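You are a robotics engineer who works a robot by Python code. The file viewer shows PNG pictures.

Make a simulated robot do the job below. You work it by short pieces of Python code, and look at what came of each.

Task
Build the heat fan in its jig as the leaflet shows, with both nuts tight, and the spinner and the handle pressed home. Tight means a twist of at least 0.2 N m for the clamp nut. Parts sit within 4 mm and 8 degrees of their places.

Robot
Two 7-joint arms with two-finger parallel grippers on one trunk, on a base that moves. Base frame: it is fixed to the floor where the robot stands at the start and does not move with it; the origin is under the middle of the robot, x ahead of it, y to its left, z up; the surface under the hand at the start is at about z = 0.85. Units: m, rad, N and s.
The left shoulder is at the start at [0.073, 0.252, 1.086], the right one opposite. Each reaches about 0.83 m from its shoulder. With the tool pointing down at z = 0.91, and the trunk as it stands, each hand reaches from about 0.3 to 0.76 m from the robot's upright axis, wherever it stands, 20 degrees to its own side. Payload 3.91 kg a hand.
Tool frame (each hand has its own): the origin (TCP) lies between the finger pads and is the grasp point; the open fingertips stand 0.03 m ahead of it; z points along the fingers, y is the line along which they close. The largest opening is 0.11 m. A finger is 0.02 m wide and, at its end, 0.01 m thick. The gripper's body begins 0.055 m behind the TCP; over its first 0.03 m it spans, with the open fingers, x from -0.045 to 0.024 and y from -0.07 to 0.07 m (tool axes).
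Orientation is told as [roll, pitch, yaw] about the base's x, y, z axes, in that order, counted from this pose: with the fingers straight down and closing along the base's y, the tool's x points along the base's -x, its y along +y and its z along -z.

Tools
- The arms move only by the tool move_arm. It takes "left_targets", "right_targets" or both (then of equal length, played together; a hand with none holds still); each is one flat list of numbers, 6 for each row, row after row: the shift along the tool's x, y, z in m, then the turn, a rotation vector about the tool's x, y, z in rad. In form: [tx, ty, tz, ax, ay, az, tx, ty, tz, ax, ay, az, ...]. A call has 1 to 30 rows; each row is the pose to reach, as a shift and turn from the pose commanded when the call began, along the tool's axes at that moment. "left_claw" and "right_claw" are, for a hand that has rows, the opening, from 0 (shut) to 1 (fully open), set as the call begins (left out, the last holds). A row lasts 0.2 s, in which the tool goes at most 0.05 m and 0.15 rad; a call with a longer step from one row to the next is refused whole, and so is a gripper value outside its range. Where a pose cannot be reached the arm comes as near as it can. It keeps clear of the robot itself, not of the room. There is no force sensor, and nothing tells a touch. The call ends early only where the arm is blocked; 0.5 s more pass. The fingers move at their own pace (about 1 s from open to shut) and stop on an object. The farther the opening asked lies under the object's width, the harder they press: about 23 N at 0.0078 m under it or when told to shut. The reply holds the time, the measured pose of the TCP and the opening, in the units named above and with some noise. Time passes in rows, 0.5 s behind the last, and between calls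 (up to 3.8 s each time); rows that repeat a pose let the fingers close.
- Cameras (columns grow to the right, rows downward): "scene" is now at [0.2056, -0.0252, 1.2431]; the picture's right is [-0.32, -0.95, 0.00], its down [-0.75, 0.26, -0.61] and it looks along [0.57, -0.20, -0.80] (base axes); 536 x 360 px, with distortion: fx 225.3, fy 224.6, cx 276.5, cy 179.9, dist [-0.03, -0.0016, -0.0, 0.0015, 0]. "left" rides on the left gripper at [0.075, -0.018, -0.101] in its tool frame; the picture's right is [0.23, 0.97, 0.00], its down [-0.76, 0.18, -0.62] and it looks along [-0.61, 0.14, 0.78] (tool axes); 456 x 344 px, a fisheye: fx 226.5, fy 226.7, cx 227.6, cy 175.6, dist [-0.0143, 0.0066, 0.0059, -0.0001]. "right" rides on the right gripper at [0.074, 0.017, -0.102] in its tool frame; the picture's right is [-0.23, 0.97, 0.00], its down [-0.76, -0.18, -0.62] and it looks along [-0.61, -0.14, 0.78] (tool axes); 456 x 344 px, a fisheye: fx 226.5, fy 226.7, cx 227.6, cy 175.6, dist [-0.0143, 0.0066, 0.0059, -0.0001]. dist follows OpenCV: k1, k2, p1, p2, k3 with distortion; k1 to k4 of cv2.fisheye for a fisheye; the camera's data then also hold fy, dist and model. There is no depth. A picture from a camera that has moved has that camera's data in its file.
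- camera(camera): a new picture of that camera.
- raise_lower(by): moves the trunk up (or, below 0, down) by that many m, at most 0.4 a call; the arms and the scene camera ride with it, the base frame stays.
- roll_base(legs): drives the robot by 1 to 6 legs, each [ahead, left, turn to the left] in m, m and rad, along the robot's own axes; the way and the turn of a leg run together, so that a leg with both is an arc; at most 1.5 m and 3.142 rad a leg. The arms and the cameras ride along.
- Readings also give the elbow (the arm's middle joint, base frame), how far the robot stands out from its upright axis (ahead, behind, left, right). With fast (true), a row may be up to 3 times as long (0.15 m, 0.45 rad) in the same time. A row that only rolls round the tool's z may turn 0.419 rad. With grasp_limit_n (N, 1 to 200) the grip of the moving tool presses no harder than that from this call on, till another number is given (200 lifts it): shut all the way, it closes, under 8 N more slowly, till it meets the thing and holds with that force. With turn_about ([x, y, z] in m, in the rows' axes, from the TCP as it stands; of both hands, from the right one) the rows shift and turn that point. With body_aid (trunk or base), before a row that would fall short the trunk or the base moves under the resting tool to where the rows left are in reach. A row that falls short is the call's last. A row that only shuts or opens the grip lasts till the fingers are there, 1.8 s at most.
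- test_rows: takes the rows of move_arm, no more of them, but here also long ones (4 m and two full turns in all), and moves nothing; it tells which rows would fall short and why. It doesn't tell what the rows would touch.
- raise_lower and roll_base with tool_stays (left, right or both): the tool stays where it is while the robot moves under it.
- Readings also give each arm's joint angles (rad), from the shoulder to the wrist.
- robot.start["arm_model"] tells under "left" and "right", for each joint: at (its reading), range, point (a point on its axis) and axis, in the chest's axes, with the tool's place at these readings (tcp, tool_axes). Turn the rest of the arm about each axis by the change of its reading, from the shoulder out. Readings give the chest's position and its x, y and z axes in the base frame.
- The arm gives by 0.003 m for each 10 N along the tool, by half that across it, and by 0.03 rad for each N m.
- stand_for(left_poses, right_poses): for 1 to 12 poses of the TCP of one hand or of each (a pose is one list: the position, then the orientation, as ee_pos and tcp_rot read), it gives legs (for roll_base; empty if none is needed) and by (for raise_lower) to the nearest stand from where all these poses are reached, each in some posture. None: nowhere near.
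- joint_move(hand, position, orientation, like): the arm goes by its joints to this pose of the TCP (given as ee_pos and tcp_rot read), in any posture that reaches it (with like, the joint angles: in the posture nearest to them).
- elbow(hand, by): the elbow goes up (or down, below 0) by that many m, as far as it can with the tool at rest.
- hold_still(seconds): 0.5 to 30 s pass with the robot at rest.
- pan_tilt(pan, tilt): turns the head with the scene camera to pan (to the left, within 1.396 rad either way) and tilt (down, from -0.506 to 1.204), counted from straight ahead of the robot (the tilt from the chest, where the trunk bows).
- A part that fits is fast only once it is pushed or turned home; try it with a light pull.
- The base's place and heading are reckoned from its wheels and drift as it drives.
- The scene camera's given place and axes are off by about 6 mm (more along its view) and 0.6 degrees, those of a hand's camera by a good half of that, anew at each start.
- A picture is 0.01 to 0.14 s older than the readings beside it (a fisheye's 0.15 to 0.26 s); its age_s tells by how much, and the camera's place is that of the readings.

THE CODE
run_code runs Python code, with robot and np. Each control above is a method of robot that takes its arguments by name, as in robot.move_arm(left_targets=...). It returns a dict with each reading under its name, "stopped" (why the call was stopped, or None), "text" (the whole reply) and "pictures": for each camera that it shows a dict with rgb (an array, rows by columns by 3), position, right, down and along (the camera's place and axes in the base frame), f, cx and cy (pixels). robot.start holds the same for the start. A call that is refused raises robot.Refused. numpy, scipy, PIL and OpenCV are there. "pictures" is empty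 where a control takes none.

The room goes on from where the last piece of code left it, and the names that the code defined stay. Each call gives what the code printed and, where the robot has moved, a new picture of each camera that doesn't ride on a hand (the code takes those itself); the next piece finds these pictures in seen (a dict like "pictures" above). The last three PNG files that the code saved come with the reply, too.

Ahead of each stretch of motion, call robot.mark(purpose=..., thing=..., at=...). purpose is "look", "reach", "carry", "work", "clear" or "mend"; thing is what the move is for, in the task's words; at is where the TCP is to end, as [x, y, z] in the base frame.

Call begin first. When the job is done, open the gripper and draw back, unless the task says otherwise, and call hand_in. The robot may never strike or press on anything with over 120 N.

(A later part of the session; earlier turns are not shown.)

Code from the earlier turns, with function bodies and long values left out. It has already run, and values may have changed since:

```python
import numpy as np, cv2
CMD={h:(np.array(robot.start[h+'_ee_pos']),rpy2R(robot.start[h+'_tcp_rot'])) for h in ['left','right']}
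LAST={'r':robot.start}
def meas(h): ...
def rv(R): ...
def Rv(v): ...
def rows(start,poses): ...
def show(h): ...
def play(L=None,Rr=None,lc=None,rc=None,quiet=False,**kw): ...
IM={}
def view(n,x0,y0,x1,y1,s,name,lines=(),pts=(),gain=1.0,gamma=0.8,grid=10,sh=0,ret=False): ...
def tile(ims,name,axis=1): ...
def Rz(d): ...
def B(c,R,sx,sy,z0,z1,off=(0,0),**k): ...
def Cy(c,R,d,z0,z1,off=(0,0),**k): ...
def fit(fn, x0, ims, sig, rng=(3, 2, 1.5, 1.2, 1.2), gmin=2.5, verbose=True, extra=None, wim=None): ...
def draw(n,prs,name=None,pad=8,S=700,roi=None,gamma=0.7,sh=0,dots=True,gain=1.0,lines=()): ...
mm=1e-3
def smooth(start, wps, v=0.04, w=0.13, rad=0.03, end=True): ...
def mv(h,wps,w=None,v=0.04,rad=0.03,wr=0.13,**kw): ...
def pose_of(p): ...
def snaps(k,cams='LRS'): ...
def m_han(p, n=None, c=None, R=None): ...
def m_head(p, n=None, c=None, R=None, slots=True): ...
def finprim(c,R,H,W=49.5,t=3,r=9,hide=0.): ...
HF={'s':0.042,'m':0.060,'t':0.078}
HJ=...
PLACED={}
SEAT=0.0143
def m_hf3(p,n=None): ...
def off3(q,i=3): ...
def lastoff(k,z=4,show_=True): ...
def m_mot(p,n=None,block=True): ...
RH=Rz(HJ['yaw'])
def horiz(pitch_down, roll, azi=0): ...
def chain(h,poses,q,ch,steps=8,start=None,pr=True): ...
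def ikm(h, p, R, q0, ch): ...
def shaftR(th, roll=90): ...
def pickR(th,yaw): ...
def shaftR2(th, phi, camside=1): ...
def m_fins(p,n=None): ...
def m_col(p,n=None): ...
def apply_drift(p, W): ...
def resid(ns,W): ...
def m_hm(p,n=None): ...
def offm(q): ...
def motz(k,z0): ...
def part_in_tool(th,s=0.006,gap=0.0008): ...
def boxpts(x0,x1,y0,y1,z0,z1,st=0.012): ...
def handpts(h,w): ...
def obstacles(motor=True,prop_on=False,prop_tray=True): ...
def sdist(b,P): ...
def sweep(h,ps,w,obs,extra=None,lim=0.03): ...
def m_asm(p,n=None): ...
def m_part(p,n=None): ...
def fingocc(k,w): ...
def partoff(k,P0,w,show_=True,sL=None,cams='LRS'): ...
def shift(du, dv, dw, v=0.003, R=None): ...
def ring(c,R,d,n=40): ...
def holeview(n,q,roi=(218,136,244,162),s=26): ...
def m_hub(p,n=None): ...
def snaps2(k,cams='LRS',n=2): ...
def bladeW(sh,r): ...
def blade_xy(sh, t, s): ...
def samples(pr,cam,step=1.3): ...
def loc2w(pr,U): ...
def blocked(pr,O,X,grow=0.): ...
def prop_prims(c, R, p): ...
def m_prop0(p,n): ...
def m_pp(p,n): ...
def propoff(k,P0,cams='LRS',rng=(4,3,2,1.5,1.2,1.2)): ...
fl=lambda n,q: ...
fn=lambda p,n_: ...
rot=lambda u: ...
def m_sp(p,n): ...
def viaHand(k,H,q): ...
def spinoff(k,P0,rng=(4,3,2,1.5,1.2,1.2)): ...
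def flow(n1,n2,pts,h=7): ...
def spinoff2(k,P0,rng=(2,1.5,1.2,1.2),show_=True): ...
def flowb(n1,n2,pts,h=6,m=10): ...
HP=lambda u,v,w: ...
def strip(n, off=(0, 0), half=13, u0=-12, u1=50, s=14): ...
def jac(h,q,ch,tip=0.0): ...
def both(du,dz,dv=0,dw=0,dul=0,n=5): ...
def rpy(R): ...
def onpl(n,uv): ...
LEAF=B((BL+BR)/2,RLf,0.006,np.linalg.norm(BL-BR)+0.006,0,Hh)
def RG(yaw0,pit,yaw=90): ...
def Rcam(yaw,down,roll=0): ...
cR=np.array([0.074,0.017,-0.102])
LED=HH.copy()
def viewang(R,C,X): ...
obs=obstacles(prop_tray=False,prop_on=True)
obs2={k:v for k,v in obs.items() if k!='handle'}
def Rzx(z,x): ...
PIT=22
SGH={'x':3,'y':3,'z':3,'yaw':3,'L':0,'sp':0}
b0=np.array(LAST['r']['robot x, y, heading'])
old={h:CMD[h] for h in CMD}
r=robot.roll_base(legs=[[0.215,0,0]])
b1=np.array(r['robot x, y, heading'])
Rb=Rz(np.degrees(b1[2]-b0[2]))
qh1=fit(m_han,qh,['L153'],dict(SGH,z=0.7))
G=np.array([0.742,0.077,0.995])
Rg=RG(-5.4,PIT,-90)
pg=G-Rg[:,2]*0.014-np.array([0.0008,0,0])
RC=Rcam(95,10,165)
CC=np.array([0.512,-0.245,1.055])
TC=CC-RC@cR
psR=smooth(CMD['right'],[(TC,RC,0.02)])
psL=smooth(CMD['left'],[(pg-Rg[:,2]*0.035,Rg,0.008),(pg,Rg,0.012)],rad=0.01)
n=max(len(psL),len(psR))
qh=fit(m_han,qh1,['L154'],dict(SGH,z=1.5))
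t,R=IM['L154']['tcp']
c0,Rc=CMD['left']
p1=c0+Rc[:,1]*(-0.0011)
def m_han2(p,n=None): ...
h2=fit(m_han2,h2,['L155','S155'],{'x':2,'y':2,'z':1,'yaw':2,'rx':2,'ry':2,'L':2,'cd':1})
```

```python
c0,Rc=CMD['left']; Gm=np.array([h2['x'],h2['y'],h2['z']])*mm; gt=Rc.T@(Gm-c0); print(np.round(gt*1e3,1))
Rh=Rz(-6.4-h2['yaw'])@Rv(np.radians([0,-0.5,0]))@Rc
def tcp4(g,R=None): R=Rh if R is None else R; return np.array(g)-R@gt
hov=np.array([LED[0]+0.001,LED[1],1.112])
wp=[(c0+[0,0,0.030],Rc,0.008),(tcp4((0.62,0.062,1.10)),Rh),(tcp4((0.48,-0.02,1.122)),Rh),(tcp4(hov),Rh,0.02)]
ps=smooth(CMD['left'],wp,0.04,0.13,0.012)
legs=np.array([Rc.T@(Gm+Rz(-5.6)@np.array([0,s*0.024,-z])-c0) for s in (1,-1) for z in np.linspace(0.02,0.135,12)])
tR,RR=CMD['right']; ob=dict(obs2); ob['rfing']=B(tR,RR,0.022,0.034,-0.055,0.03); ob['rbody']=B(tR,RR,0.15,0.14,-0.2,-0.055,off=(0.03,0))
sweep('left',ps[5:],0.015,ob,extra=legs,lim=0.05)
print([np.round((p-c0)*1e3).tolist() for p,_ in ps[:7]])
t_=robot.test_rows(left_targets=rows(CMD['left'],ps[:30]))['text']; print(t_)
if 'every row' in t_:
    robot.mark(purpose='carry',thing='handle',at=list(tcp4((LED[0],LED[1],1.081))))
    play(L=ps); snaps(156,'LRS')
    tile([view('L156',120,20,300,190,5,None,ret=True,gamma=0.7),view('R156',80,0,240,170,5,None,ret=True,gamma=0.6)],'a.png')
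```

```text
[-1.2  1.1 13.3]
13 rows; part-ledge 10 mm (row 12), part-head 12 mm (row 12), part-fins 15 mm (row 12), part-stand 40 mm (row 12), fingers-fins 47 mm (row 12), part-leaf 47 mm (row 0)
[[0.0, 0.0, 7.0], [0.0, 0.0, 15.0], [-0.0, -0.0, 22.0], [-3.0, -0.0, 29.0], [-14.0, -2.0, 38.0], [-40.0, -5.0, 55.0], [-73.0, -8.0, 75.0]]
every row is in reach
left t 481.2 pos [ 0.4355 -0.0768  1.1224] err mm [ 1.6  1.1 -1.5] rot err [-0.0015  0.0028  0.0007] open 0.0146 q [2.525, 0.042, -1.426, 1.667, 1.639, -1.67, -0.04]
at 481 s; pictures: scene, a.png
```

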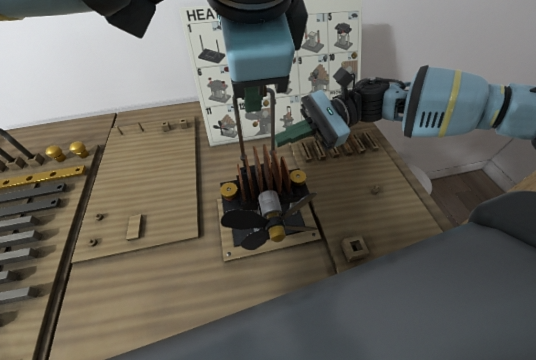

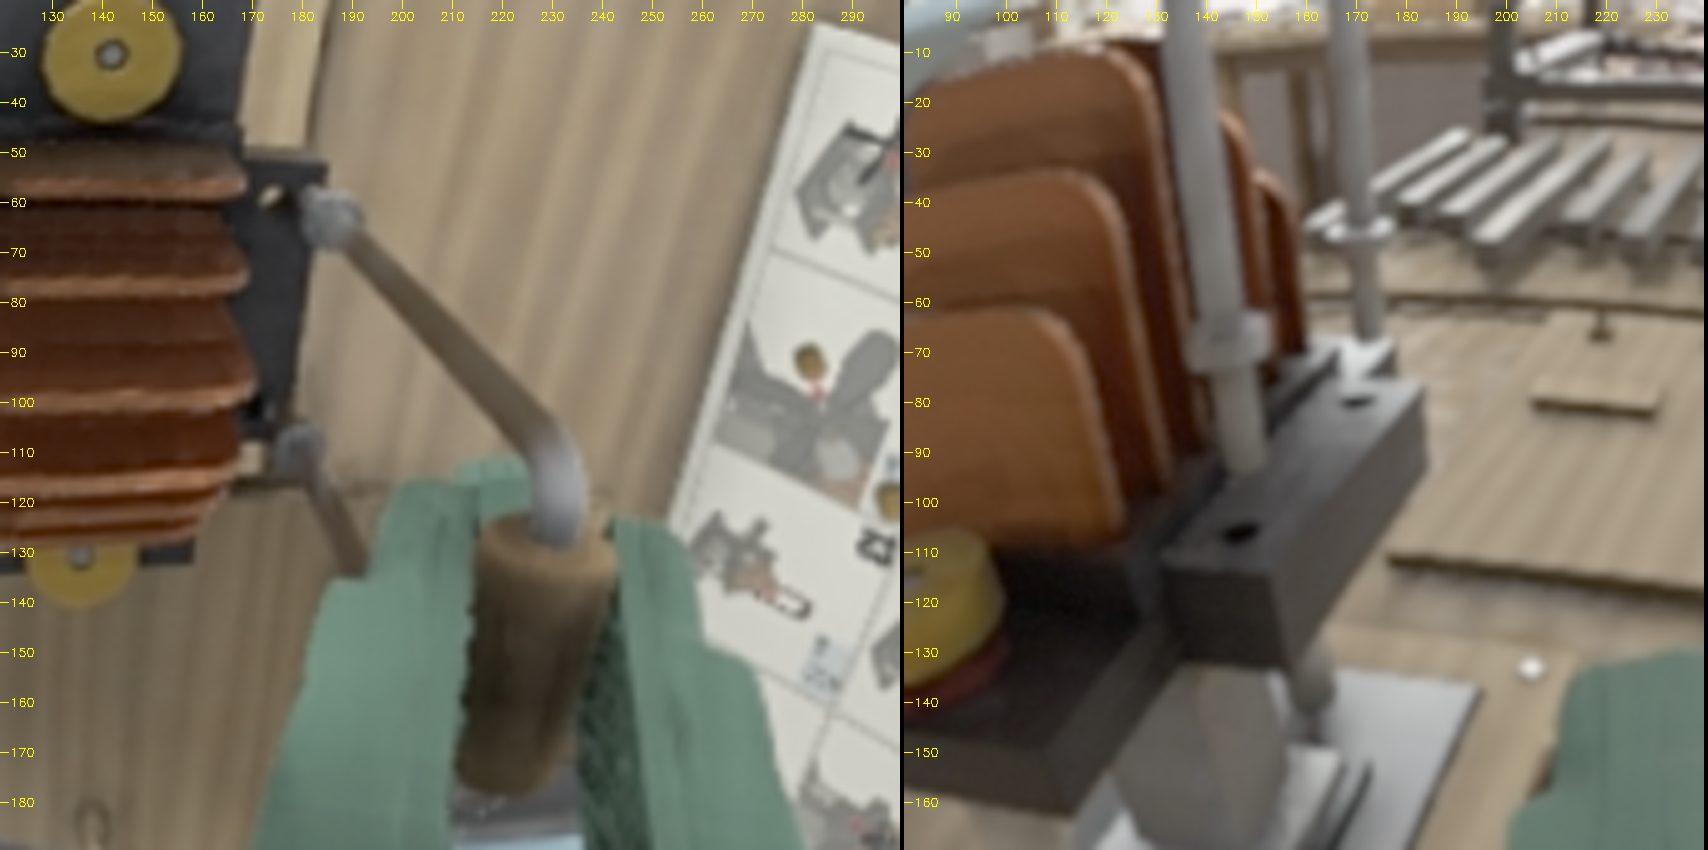

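```python
def m_hh(p,n):
    q=dict(p); c=n[0]
    for k in 'xyz': q[k]=p[k]+p[k+c]
    q['yaw']=p['yaw']+p['a'+c]
    hc,hR=pose_of(q); hR=Rv(np.radians([p['rx'],p['ry'],0]))@hR
    o=m_head(q,slots=False); o=o[:4]+o[7:9]
    for x in o[4:]: x['w']=2.5
    o+=[Cy(hc,hR,0.026,0.018,0.030,off=(0,s*0.056),occ=True) for s in (1,-1)]
    o+=[dict(finprim(hc+hR@np.array([0,(i-2.5)*0.014,SEAT+0.0008]),hR,HF[k]*1e3,W=49.6),occ=True) for i,k in PLACED.items()]
    tc=hc+hR@np.array([p['hx']+p['dx'],p['dy'],p['lh']+p['gap']])*mm; R=hR@Rv(np.radians([p['tx'],p['ty'],p['tz']]))
    T=p['tip']*mm; ch_=p['chh']*mm
    for s in (1,-1):
        f=(0,s*p['lsp']*mm)
        o+=[Cy(tc,R,p['wd']*mm,max(0,-p['gap']*mm),T,off=f,w=2),Cy(tc,R,p['cd']*mm,T,T+ch_,off=f,w=1.5),Cy(tc,R,p['wd2']*mm,T+ch_,p['H']*mm-0.008,off=f,only=['side'])]
    o+=[Cy(tc+R[:,2]*p['H']*mm,R@Rv([-np.pi/2,0,0]),0.015,-0.015,0.015,sil=True)]
    return o
PH=dict(HJ,rx=0,ry=0,dx=0,dy=0,gap=11,tx=0,ty=0,tz=0,tip=16,chh=4,cd=11,wd=5,wd2=5,lsp=24,H=131,aL=0,aR=0,aS=0,**{k+c:0 for k in 'xyz' for c in 'LRS'})
SH0={k+c:3 for k in 'xyz' for c in 'LR'}; SH0.update(aL=0.7,aR=0.7,dx=3,dy=3,gap=4,tx=2,ty=2,tz=2,tip=3,chh=1,cd=1,H=4)
ph=fit(m_hh,PH,['L156','R156'],SH0,rng=(4,3,2,1.5,1.2))
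def showhh(k,p,f='a.png'): tile([draw('L%d'%k,m_hh(p,'L%d'%k),None,S=850,roi=(140,35,225,135),gamma=0.6),draw('R%d'%k,m_hh(p,'R%d'%k),None,S=850,roi=(110,30,200,140),gamma=0.6)],f)
showhh(156,ph)
```

```text
dx=2.35(0.09) dy=2.36(0.13) gap=11.87(0.16) tx=0.28(0.12) ty=0.14(0.12) tz=-1.00(0.10) tip=17.66(0.18) chh=4.04(0.14) cd=11.70(0.10) H=130.41(0.38) aL=1.50(0.08) aR=0.70(0.07) xL=-2.41(0.07) xR=-0.99(0.09) yL=-1.68(0.06) yR=-1.32(0.16) zL=2.90(0.28) zR=-0.58(0.11) | n 1492 med 0.32
at 481 s; pictures: a.png
```

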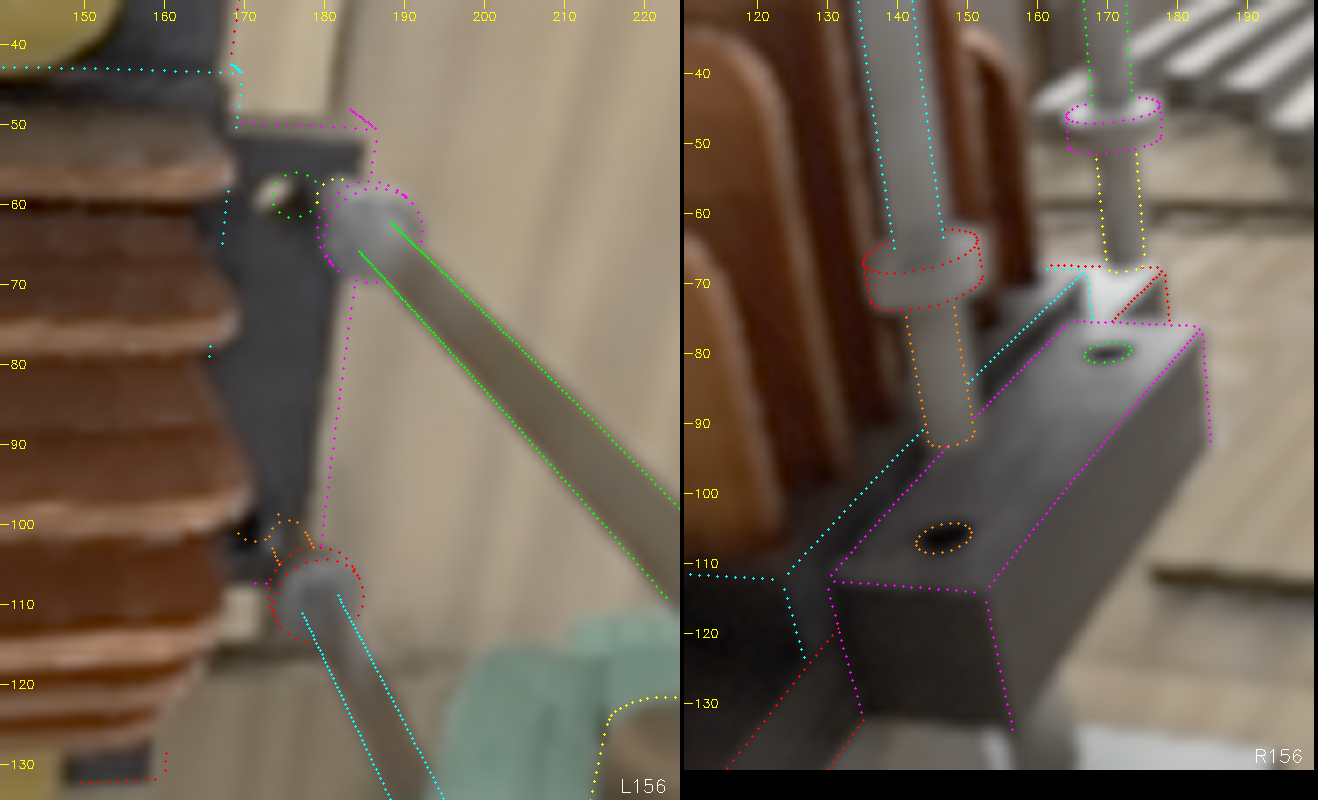

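```python
def hmove(dx,dy,dz,rx=0,ry=0,rz=0,v=0.004,n=None):
    c0,Rc=CMD['left']; piv=c0+Rc@gt-np.array([0,0,0.1305]); dR=Rv(RH@np.radians([rx,ry,rz]))
    p=piv+dR@(c0-piv)+RH@np.array([dx,dy,dz])*mm
    if n: play(L=[(c0+(p-c0)*a,Rv(rv(dR)*a)@Rc) for a in np.linspace(0,1,n+1)[1:]],quiet=True)
    else: mv('left',[(p,dR@Rc,v)],quiet=True)
    pm,R=meas('left'); pc,Rc=CMD['left']; print('cmd',np.round(pc*1e3,1),'err',np.round(RH.T@(pm-pc)*1e3,1),'rot',np.round(RH.T@rv(R@Rc.T),4),LAST['r']['left_opening'],LAST['r']['stopped'])
hmove(-2.3,-2.3,-9.3,rx=-0.2,rz=1.0)
snaps(157,'LR')
SH1={k+c:2 for k in 'xyz' for c in 'LR'}; SH1.update(aL=0.7,aR=0.5,dx=2,dy=2,gap=2,tx=1,ty=1,tz=1.5)
p7=fit(m_hh,dict(ph,dx=0,dy=0,gap=2.5,tz=0,tx=0),['L157','R157'],SH1,rng=(3,2,1.5,1.2,1.0))
showhh(157,p7)
```

```text
cmd [ 431.4  -79.5 1114.6] err [ 2.1  2.7 -0.6] rot [ 0.0026  0.0017 -0.0077] 0.0146 None
dx=-1.15(0.11) dy=-1.53(0.15) gap=2.47(0.10) tx=-0.21(0.10) ty=0.21(0.10) tz=0.62(0.11) aL=1.96(0.09) aR=0.71(0.07) xL=-1.84(0.08) xR=-0.81(0.10) yL=1.07(0.08) yR=-1.71(0.16) zL=6.57(0.28) zR=-0.30(0.12) | n 1263 med 0.29
at 482 s; pictures: scene, a.png
```

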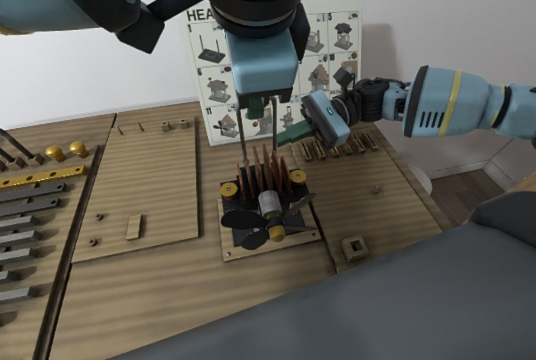

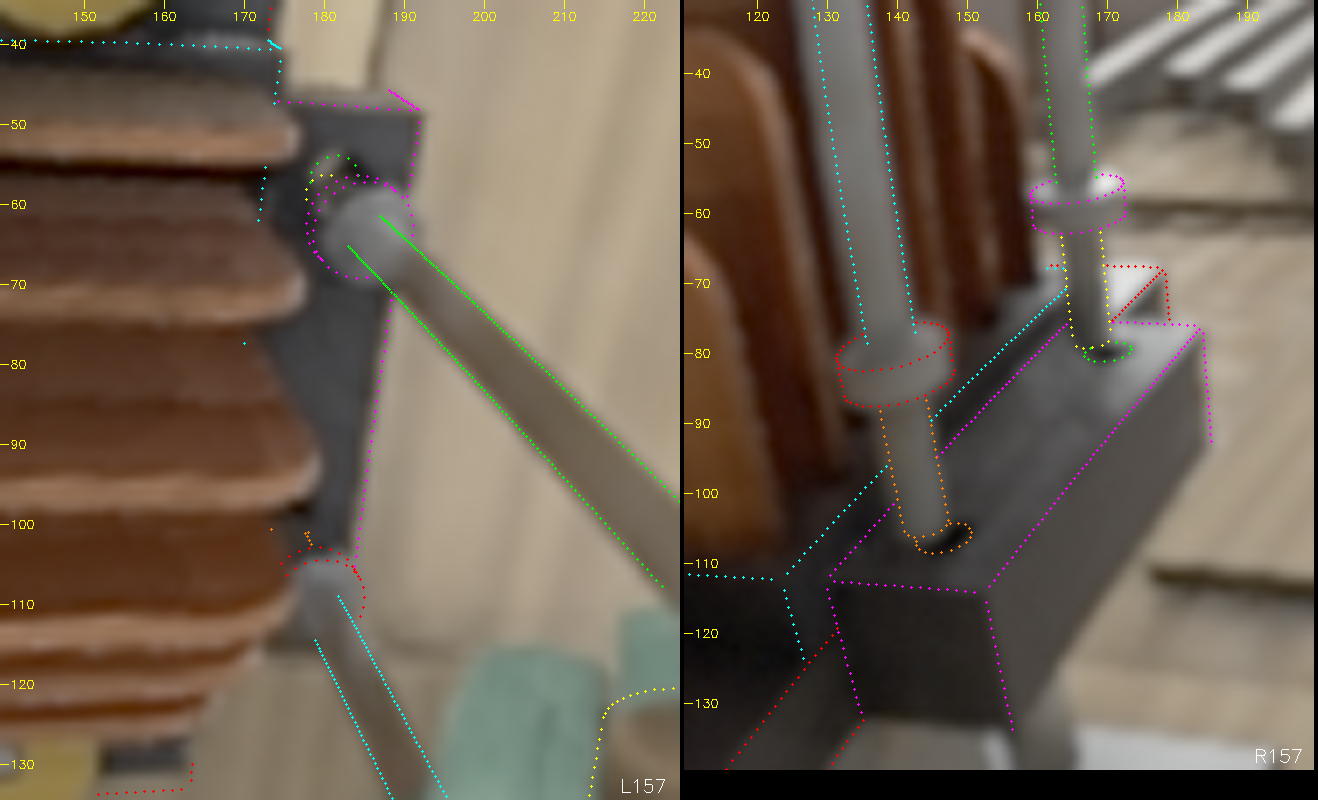

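```python
def m_hh(p,n):
    q=dict(p); c=n[0]
    for k in 'xyz': q[k]=p[k]+p[k+c]
    hc=np.array([q['x'],q['y'],q['z']])*mm; hR=Rv(np.radians([p['b'+c],p['c'+c],0]))@Rz(p['yaw']+p['a'+c])
    o=m_head(q,c=hc,R=hR,slots=False); o=o[:4]+o[7:9]
    for x in o[4:]: x['w']=2.5 if c=='R' else 0.3
    o+=[Cy(hc,hR,0.026,0.019,0.030,off=(0,s*0.056),w=0.5) for s in (1,-1)]
    o+=[dict(finprim(hc+hR@np.array([0,(i-2.5)*0.014,SEAT+0.0008]),hR,HF[k]*1e3,W=49.6),occ=True) for i,k in PLACED.items()]
    tc=hc+hR@np.array([p['hx']+p['dx'],p['dy'],p['lh']+p['gap']])*mm; R=hR@Rv(np.radians([p['tx'],p['ty'],p['tz']]))
    T=p['tip']*mm; ch_=p['chh']*mm
    for s in (1,-1):
        f=(0,s*p['lsp']*mm)
        o+=[Cy(tc,R,p['wd']*mm,max(0,-p['gap']*mm),max(T,1e-4-p['gap']*mm),off=f,w=2,only=['side'] if p['gap']<0 else None) if p['gap']<0 else Cy(tc,R,p['wd']*mm,0,T,off=f,w=2),Cy(tc,R,p['cd']*mm,T,T+ch_,off=f,w=1.5),Cy(tc,R,p['wd2']*mm,T+ch_,p['H']*mm-0.008,off=f,only=['side'])]
    o+=[Cy(tc+R[:,2]*p['H']*mm,R@Rv([-np.pi/2,0,0]),0.015,-0.015,0.015,sil=True)]
    return o
for d in (ph,p7): d.update(bL=0,cL=0,bR=0,cR=0)
SH2=dict(SH1,bL=0.6,cL=0.6,bR=0.4,cR=0.4,zL=1.5)
ph2=fit(m_hh,dict(ph,zL=1),['L156','R156'],dict(SH2,H=2,tip=1),rng=(3,2,1.5,1.2,1.0))
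p7=fit(m_hh,dict(ph2,dx=-0.8,dy=-1,gap=2.5,tz=0.3,yL=-0.5),['L157','R157'],SH2,rng=(3,2,1.5,1.2,1.0))
tile([draw('L157',m_hh(p7,'L157'),None,S=950,roi=(120,5,225,150),gamma=0.8),draw('R157',m_hh(p7,'R157'),None,S=950,roi=(120,45,190,125),gamma=0.7)],'a.png')
```

```text
dx=2.88(0.11) dy=1.93(0.16) gap=12.01(0.16) tx=0.30(0.14) ty=-0.42(0.18) tz=-0.75(0.11) tip=17.71(0.15) H=132.28(0.45) aL=1.57(0.09) aR=0.62(0.08) xL=-2.62(0.11) xR=-0.98(0.11) yL=-1.97(0.11) yR=-1.03(0.18) zL=2.36(0.32) zR=-0.82(0.13) bL=-0.79(0.16) cL=-0.03(0.18) bR=0.07(0.09) cR=-0.22(0.11) | n 1519 med 0.28
dx=-1.19(0.11) dy=-1.33(0.15) gap=2.44(0.11) tx=-0.55(0.16) ty=0.11(0.16) tz=0.83(0.11) aL=1.49(0.10) aR=0.47(0.09) xL=-0.59(0.11) xR=-0.91(0.12) yL=0.54(0.10) yR=-1.12(0.18) zL=4.50(0.32) zR=-0.52(0.13) bL=-0.26(0.18) cL=-0.84(0.18) bR=0.38(0.10) cR=-0.06(0.11) | n 1440 med 0.31
at 482 s; pictures: a.png
```

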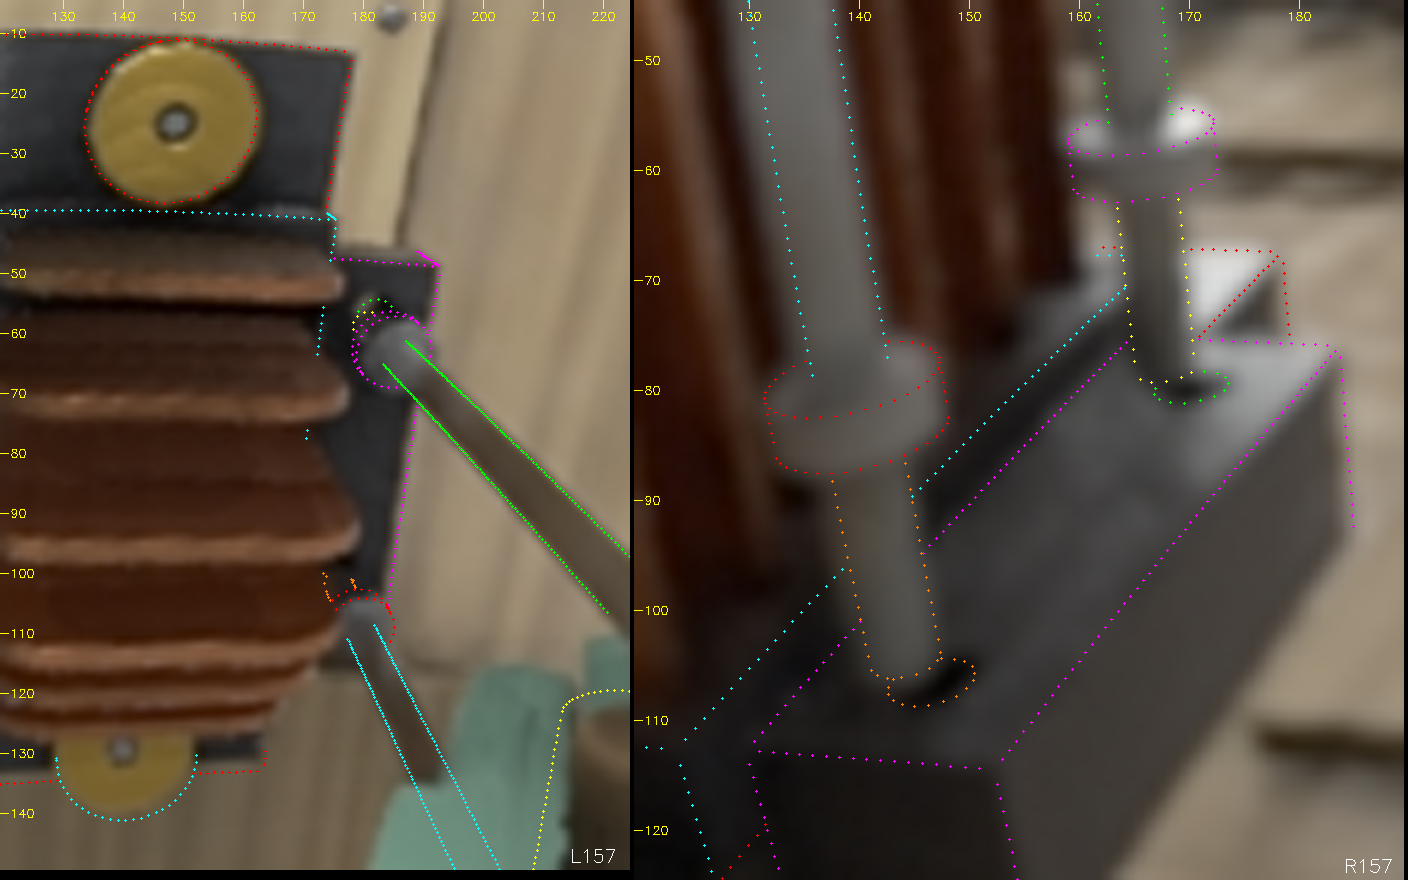

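```python
hmove(0.7,1.1,-1.2,rz=-0.5,n=2)
snaps(158,'LR')
p8=fit(m_hh,dict(p7,dx=-0.3,dy=-0.3,gap=1.3,tz=0.2),['L158','R158'],SH2,rng=(2.5,2,1.5,1.2,1.0))
def showhh(k,p): tile([draw('L%d'%k,m_hh(p,'L%d'%k),None,S=900,roi=(160,40,210,120),gamma=0.8),draw('R%d'%k,m_hh(p,'R%d'%k),None,S=900,roi=(120,45,190,125),gamma=0.7),view('R%d'%k,130,65,185,120,10,None,ret=True,gamma=0.5,grid=0)],'a.png')
showhh(158,p8)
flowb('R157','R158',{'near':(139,82),'far':(166,59)},h=8,m=5); flowb('L157','L158',{'nut':(149,25),'ledge':(190,50),'nut2':(140,131),'collar':(190,68)},h=8,m=5)
```

```text
cmd [ 432.3  -78.4 1113.4] err [1.1 1.7 0. ] rot [ 0.0036  0.0047 -0.    ] 0.0146 None
dx=-0.54(0.09) dy=-0.90(0.13) gap=2.14(0.11) tx=-0.33(0.14) ty=0.40(0.15) tz=0.69(0.11) aL=0.78(0.07) aR=0.52(0.09) xL=0.19(0.08) xR=-1.17(0.11) yL=0.36(0.08) yR=-1.04(0.18) zL=1.50(0.23) zR=-0.84(0.12) bL=0.03(0.15) cL=-0.97(0.16) bR=0.38(0.11) cR=-0.01(0.12) | n 1555 med 0.29
R158 near (1.1,0.8); far (0.7,0.5)
L158 nut (0.0,1.4); ledge (0.2,0.5); nut2 (0.3,1.9); collar (0.2,0.2)
at 483 s; pictures: scene, a.png
```

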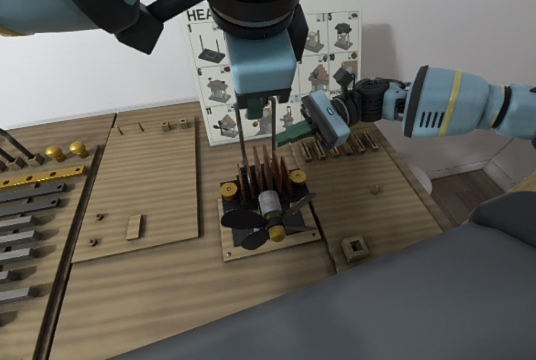

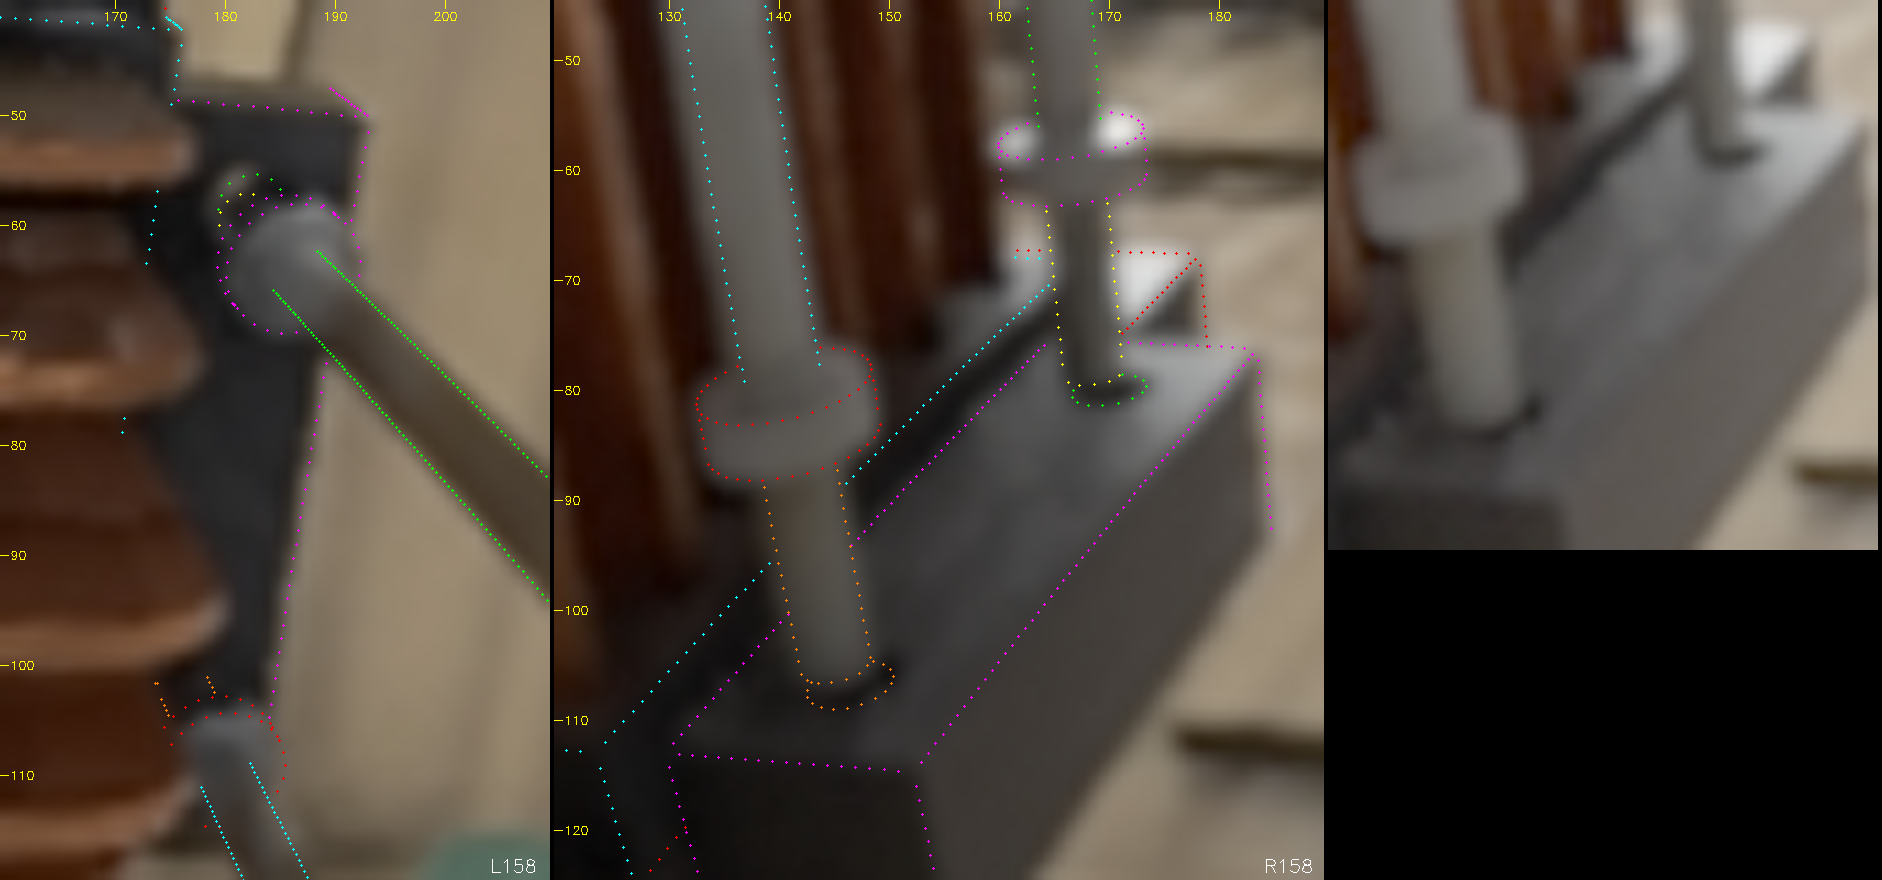

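```python
c0,Rc=CMD['left']; piv=c0+Rc@gt-np.array([0,0,0.1305]); dR=Rv(np.radians([0,0,-0.45]))
p=piv+dR@(c0-piv)+RH@np.array([0.55,0.45,0])*mm
play(L=[(p+[0,0,-z*mm],dR@Rc) for z in (0.4,1.0,2.0,3.2,4.6)],quiet=True); show('left')
snaps(159,'LR')
flowb('R158','R159',{'near':(140,83),'far':(167,59),'ledge':(152,114)},h=8,m=8); flowb('L158','L159',{'nut':(149,26),'ledge':(190,51),'nut2':(140,133),'collar':(190,68)},h=8,m=5)
p9=fit(m_hh,dict(p8,dx=0,dy=0,gap=-2,tz=0.2),['L159','R159'],SH2,rng=(3,2,1.5,1.2,1.0))
showhh(159,p9)
```

```text
left t 484.2 pos [ 0.4326 -0.0769  1.1079] err mm [-0.3  1.1 -0.9] rot err [ 0.0021 -0.0056 -0.0001] open 0.0146 q [2.505, 0.045, -1.443, 1.7, 1.613, -1.655, -0.01] 
R159 near (2.0,3.0); far (1.3,2.5); ledge (0.3,0.3)
L159 nut (-2.3,0.6); ledge (-1.2,0.4); nut2 (-0.9,2.3); collar (-0.7,-0.5)
dx=0.41(0.10) dy=-0.40(0.13) gap=-1.07(0.12) tx=-0.19(0.15) ty=0.61(0.16) tz=-0.13(0.11) aL=0.80(0.07) aR=0.44(0.09) xL=-0.97(0.09) xR=-1.16(0.12) yL=0.69(0.09) yR=-0.83(0.18) zL=-0.88(0.23) zR=-0.92(0.13) bL=-0.22(0.15) cL=-1.28(0.17) bR=0.36(0.12) cR=-0.10(0.13) | n 1528 med 0.3
at 484 s; pictures: scene, a.png
```

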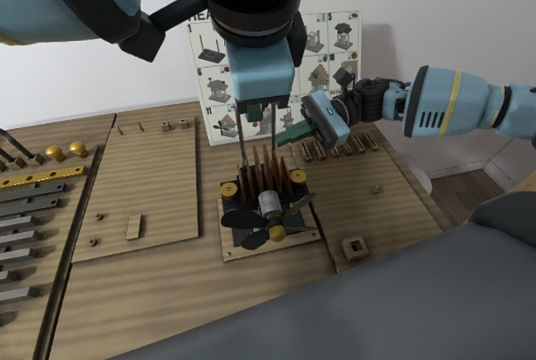

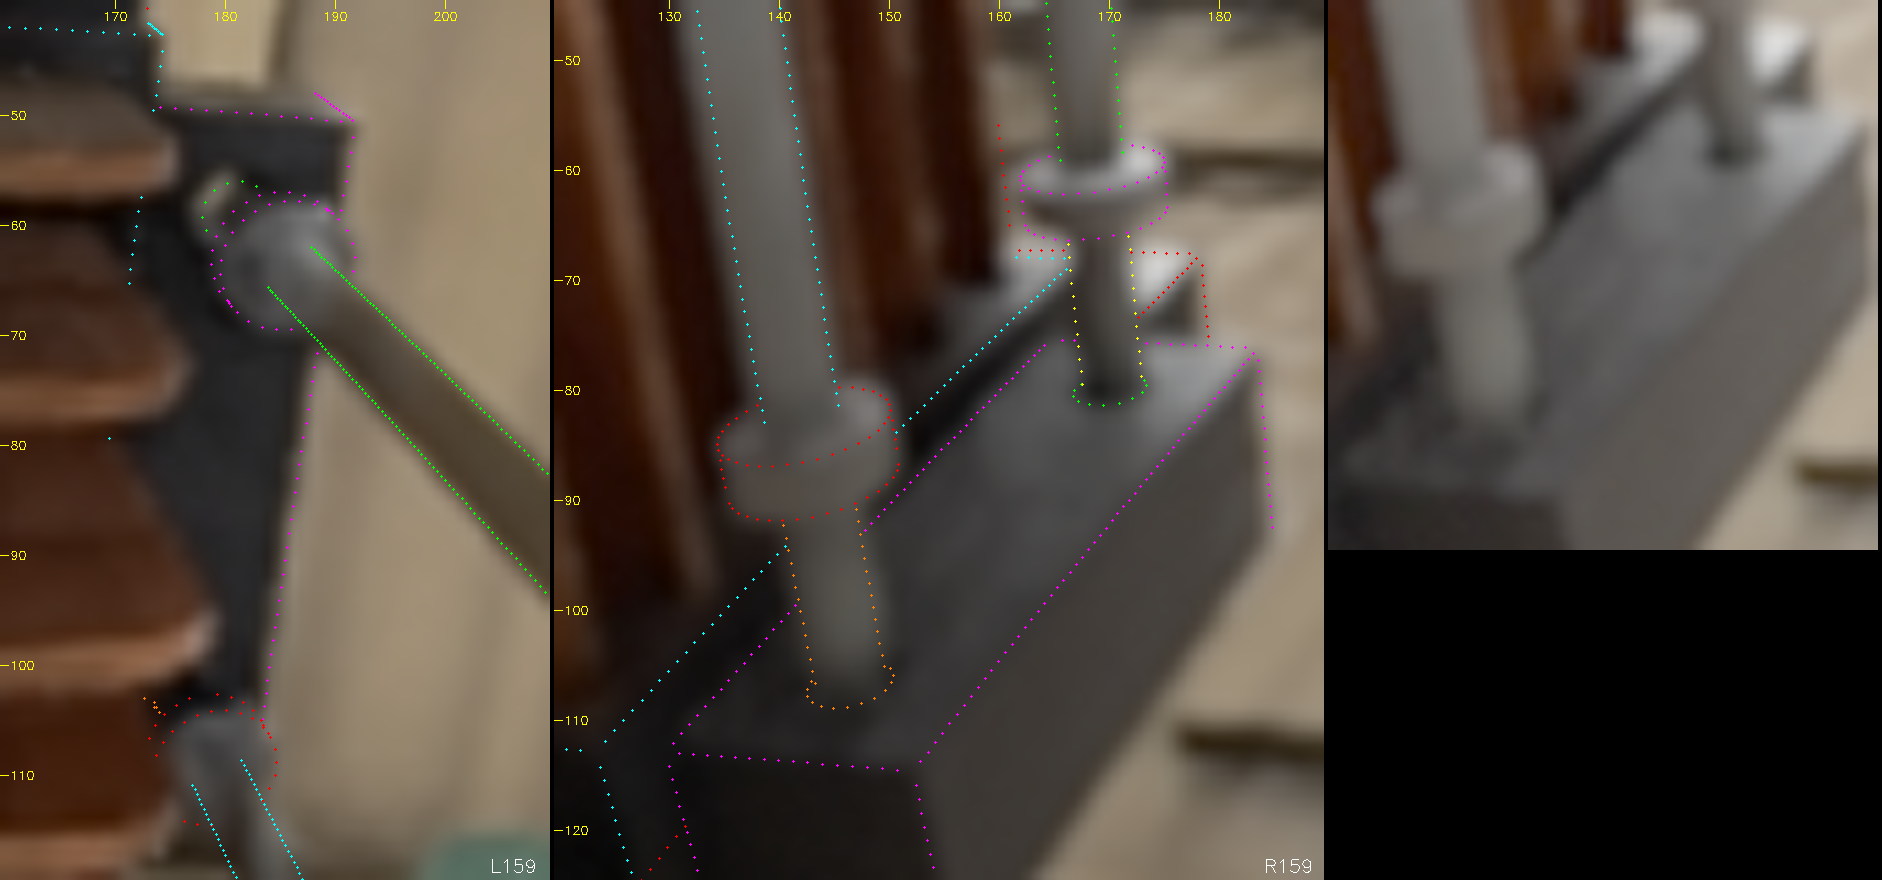

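```python
hmove(-0.4,0.1,-5,n=3)
snaps(160,'LR')
flowb('R159','R160',{'near':(142,86),'far':(168,61),'ledge':(152,114)},h=8,m=8); flowb('L159','L160',{'nut':(147,26),'ledge':(189,51),'nut2':(139,135),'collar':(190,68)},h=8,m=5)
p10=fit(m_hh,dict(p9,gap=-5.5),['L160','R160'],SH2,rng=(3,2,1.5,1.2,1.0))
showhh(160,p10)
```

```text
cmd [ 432.5  -77.8 1103.8] err [ 1.   1.3 -1.1] rot [ 0.0017 -0.0054 -0.0001] 0.0146 None
R160 near (1.4,8.0); far (-0.2,-2.9); ledge (0.0,-0.5)
L160 nut (0.3,0.3); ledge (1.2,0.1); nut2 (0.0,3.2); collar (0.9,0.9)
dx=-0.18(0.11) dy=0.40(0.15) gap=-6.79(0.13) tx=0.55(0.16) ty=0.81(0.17) tz=0.37(0.12) aL=0.83(0.07) aR=0.35(0.09) xL=-1.34(0.08) xR=-1.16(0.13) yL=-0.13(0.09) yR=-0.79(0.18) zL=-0.58(0.23) zR=-0.91(0.13) bL=-0.54(0.15) cL=-1.10(0.17) bR=0.50(0.13) cR=-0.12(0.13) | n 1528 med 0.32
at 485 s; pictures: scene, a.png
```

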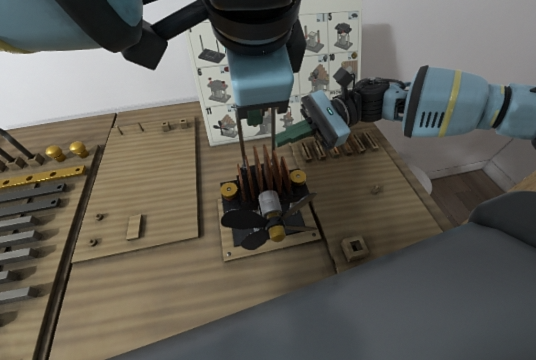

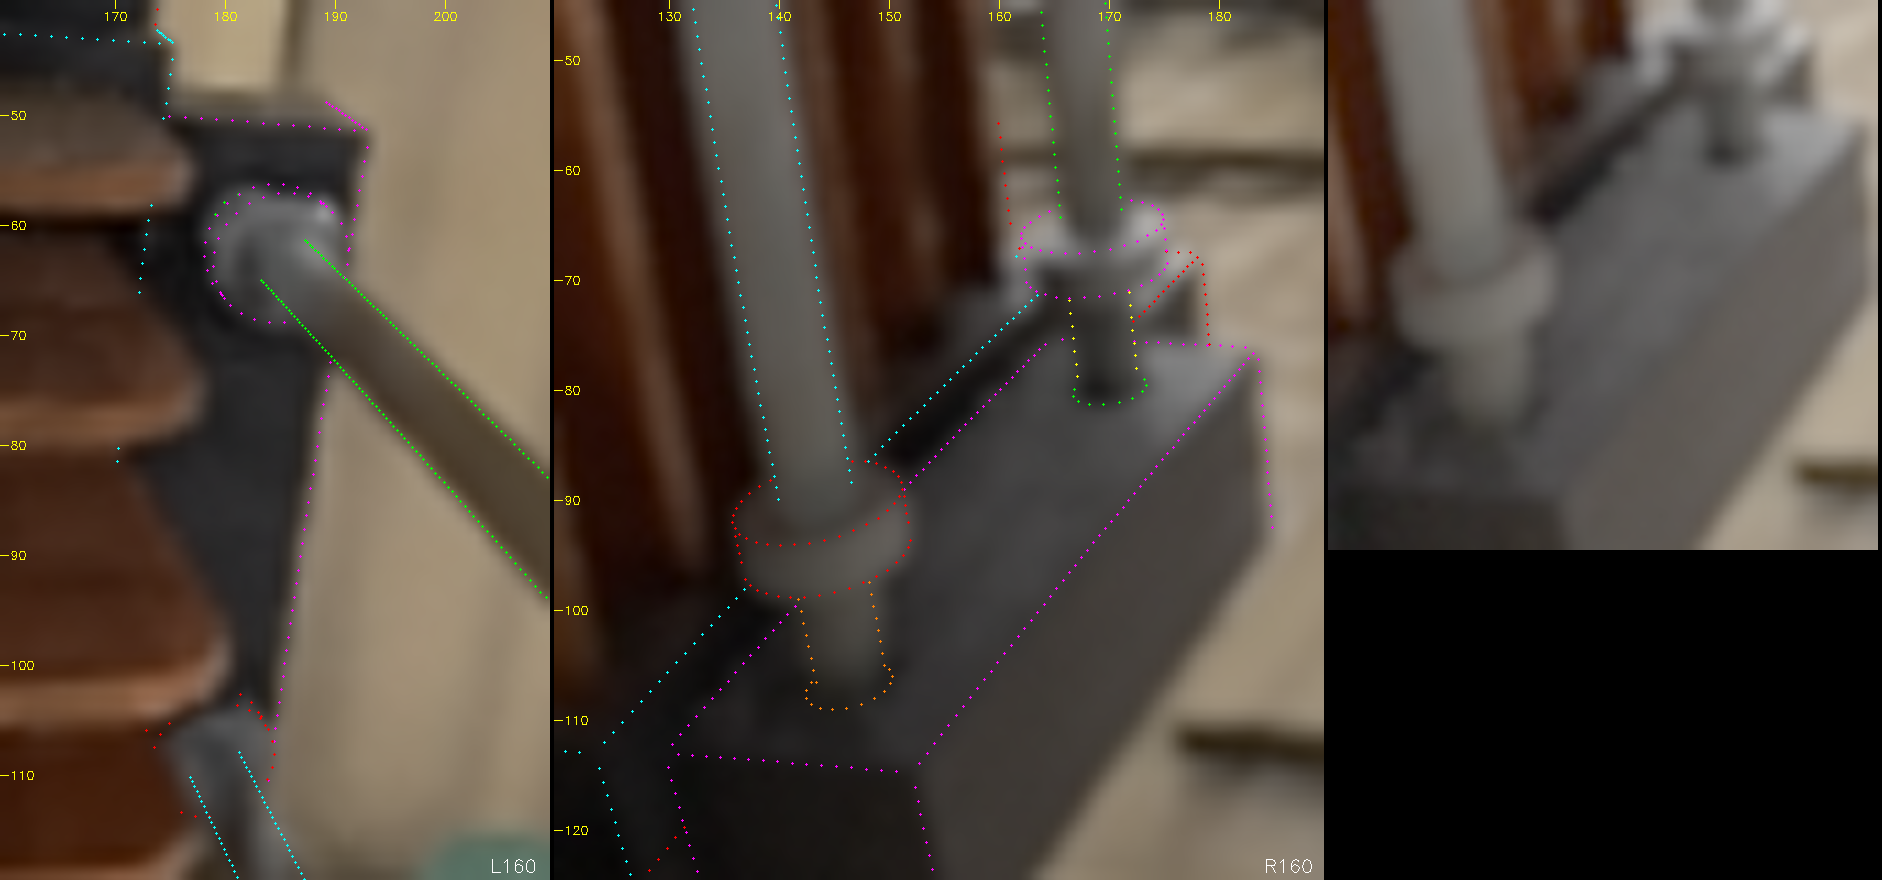

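```python
hmove(-0.6,0.3,-13.5,v=0.004)
snaps(161,'LR')
p11=fit(m_hh,dict(p10,gap=-16.5),['L161','R161'],SH2,rng=(3,2,1.5,1.2,1.0))
showhh(161,p11)
```

```text
cmd [ 431.9  -77.5 1090.3] err [0.6 2.  3. ] rot [-0.0013 -0.0054  0.0019] 0.0146 None
dx=0.21(0.12) dy=0.10(0.14) gap=-16.81(0.13) tx=0.01(0.16) ty=0.39(0.17) tz=0.37(0.12) aL=0.81(0.07) aR=0.44(0.10) xL=-1.12(0.08) xR=-1.36(0.14) yL=0.35(0.09) yR=-0.77(0.19) zL=0.69(0.22) zR=-1.13(0.15) bL=-0.45(0.15) cL=-1.07(0.17) bR=0.15(0.13) cR=-0.26(0.14) | n 1534 med 0.31
at 486 s; pictures: scene, a.png
```

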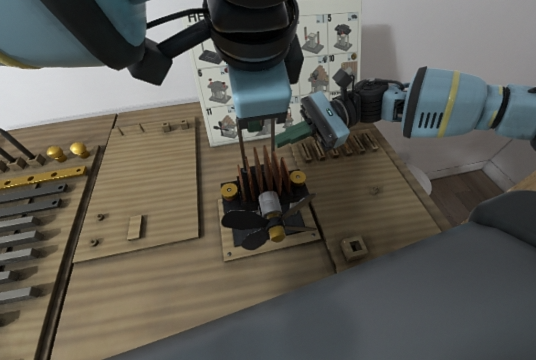

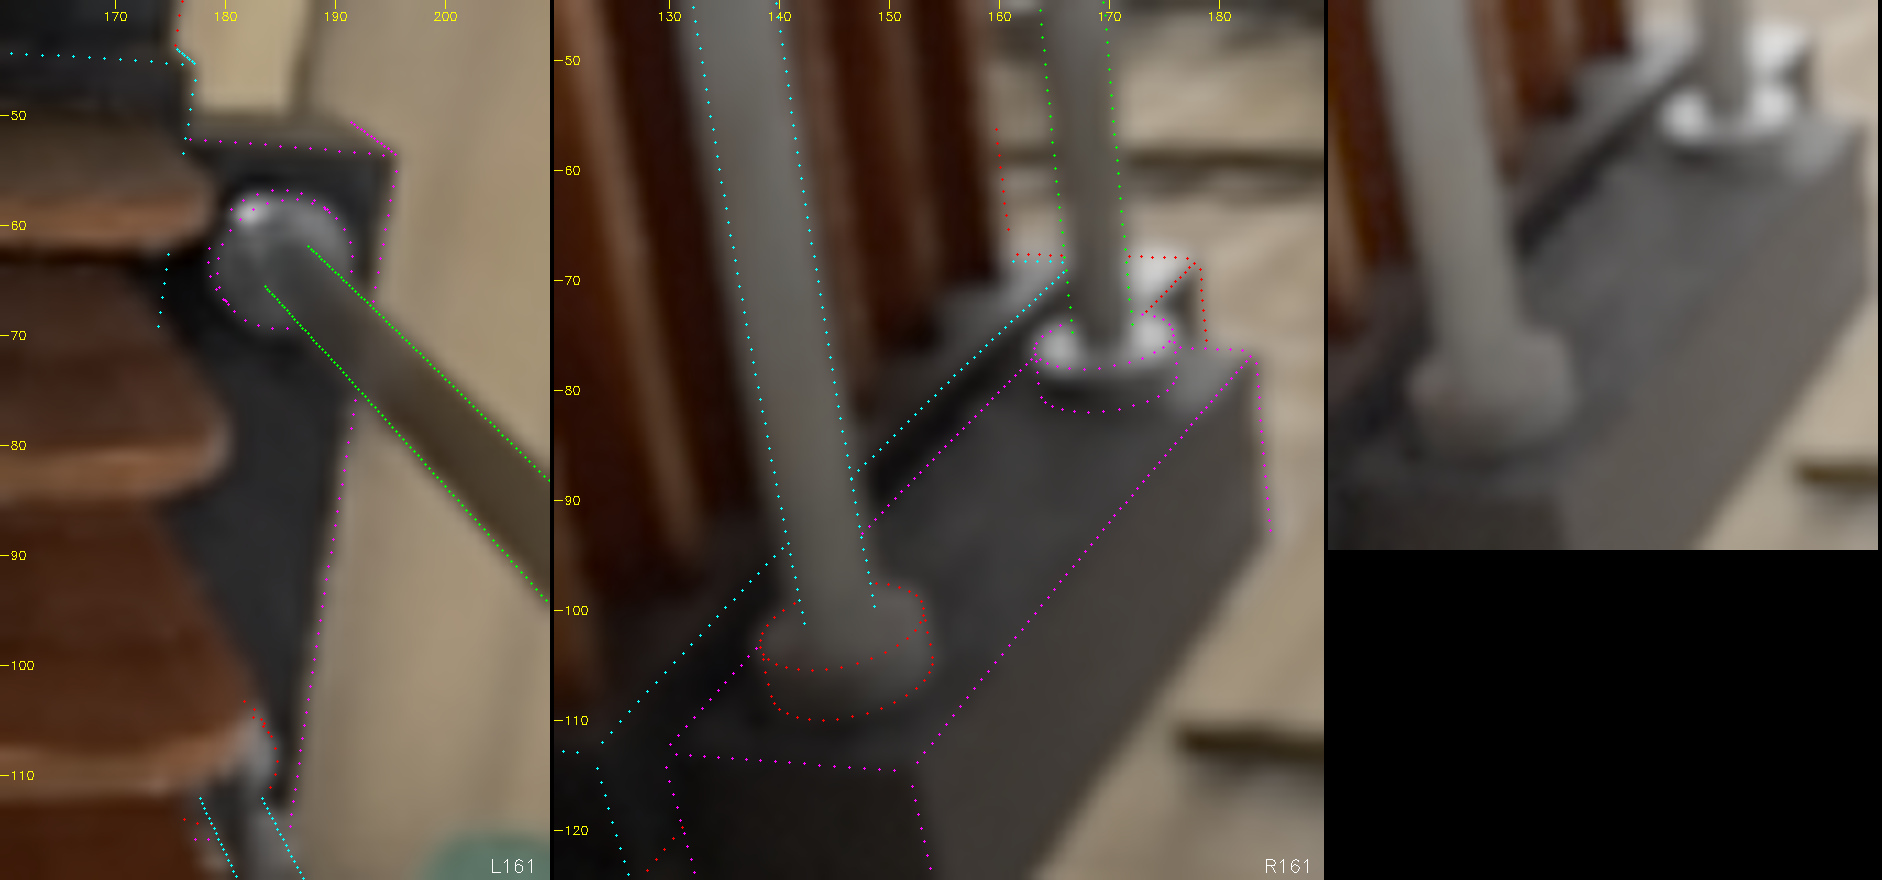

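```python
robot.mark(purpose='work',thing='handle',at=list(CMD['left'][0]+[0,0,0.002]))
hmove(1.0,0,-6.5,n=4)
snaps(162,'LR')
PR={'near':(146,102),'far':(169,76),'ledge':(152,114),'nut':(82,118),'fin':(110,64),'base':(193,138),'tray':(178,112)}
PLh={'nut':(147,28),'ledge':(193,54),'collar':(186,63),'grip':(228,128),'bend':(231,112)}
flowb('R161','R162',PR,h=7,m=5); flowb('L161','L162',PLh,h=8,m=5)
tile([view('R%d'%k,125,60,190,125,12,None,ret=True,gamma=0.55,grid=10) for k in (161,162)],'a.png')
```

```text
cmd [ 432.9  -77.6 1083.8] err [-0.2  1.8  9.2] rot [ 0.0008 -0.0174  0.0019] 0.0146 None
R162 near (1.1,1.0); far (0.6,0.7); ledge (1.0,1.2); nut (0.7,0.7); fin (1.0,0.3); base (0.4,0.3); tray (0.6,0.2)
L162 nut (-1.2,0.2); ledge (-1.2,0.6); collar (-1.0,0.7); grip (0.0,-0.1); bend (0.0,-0.1)
at 487 s; pictures: scene, a.png
```

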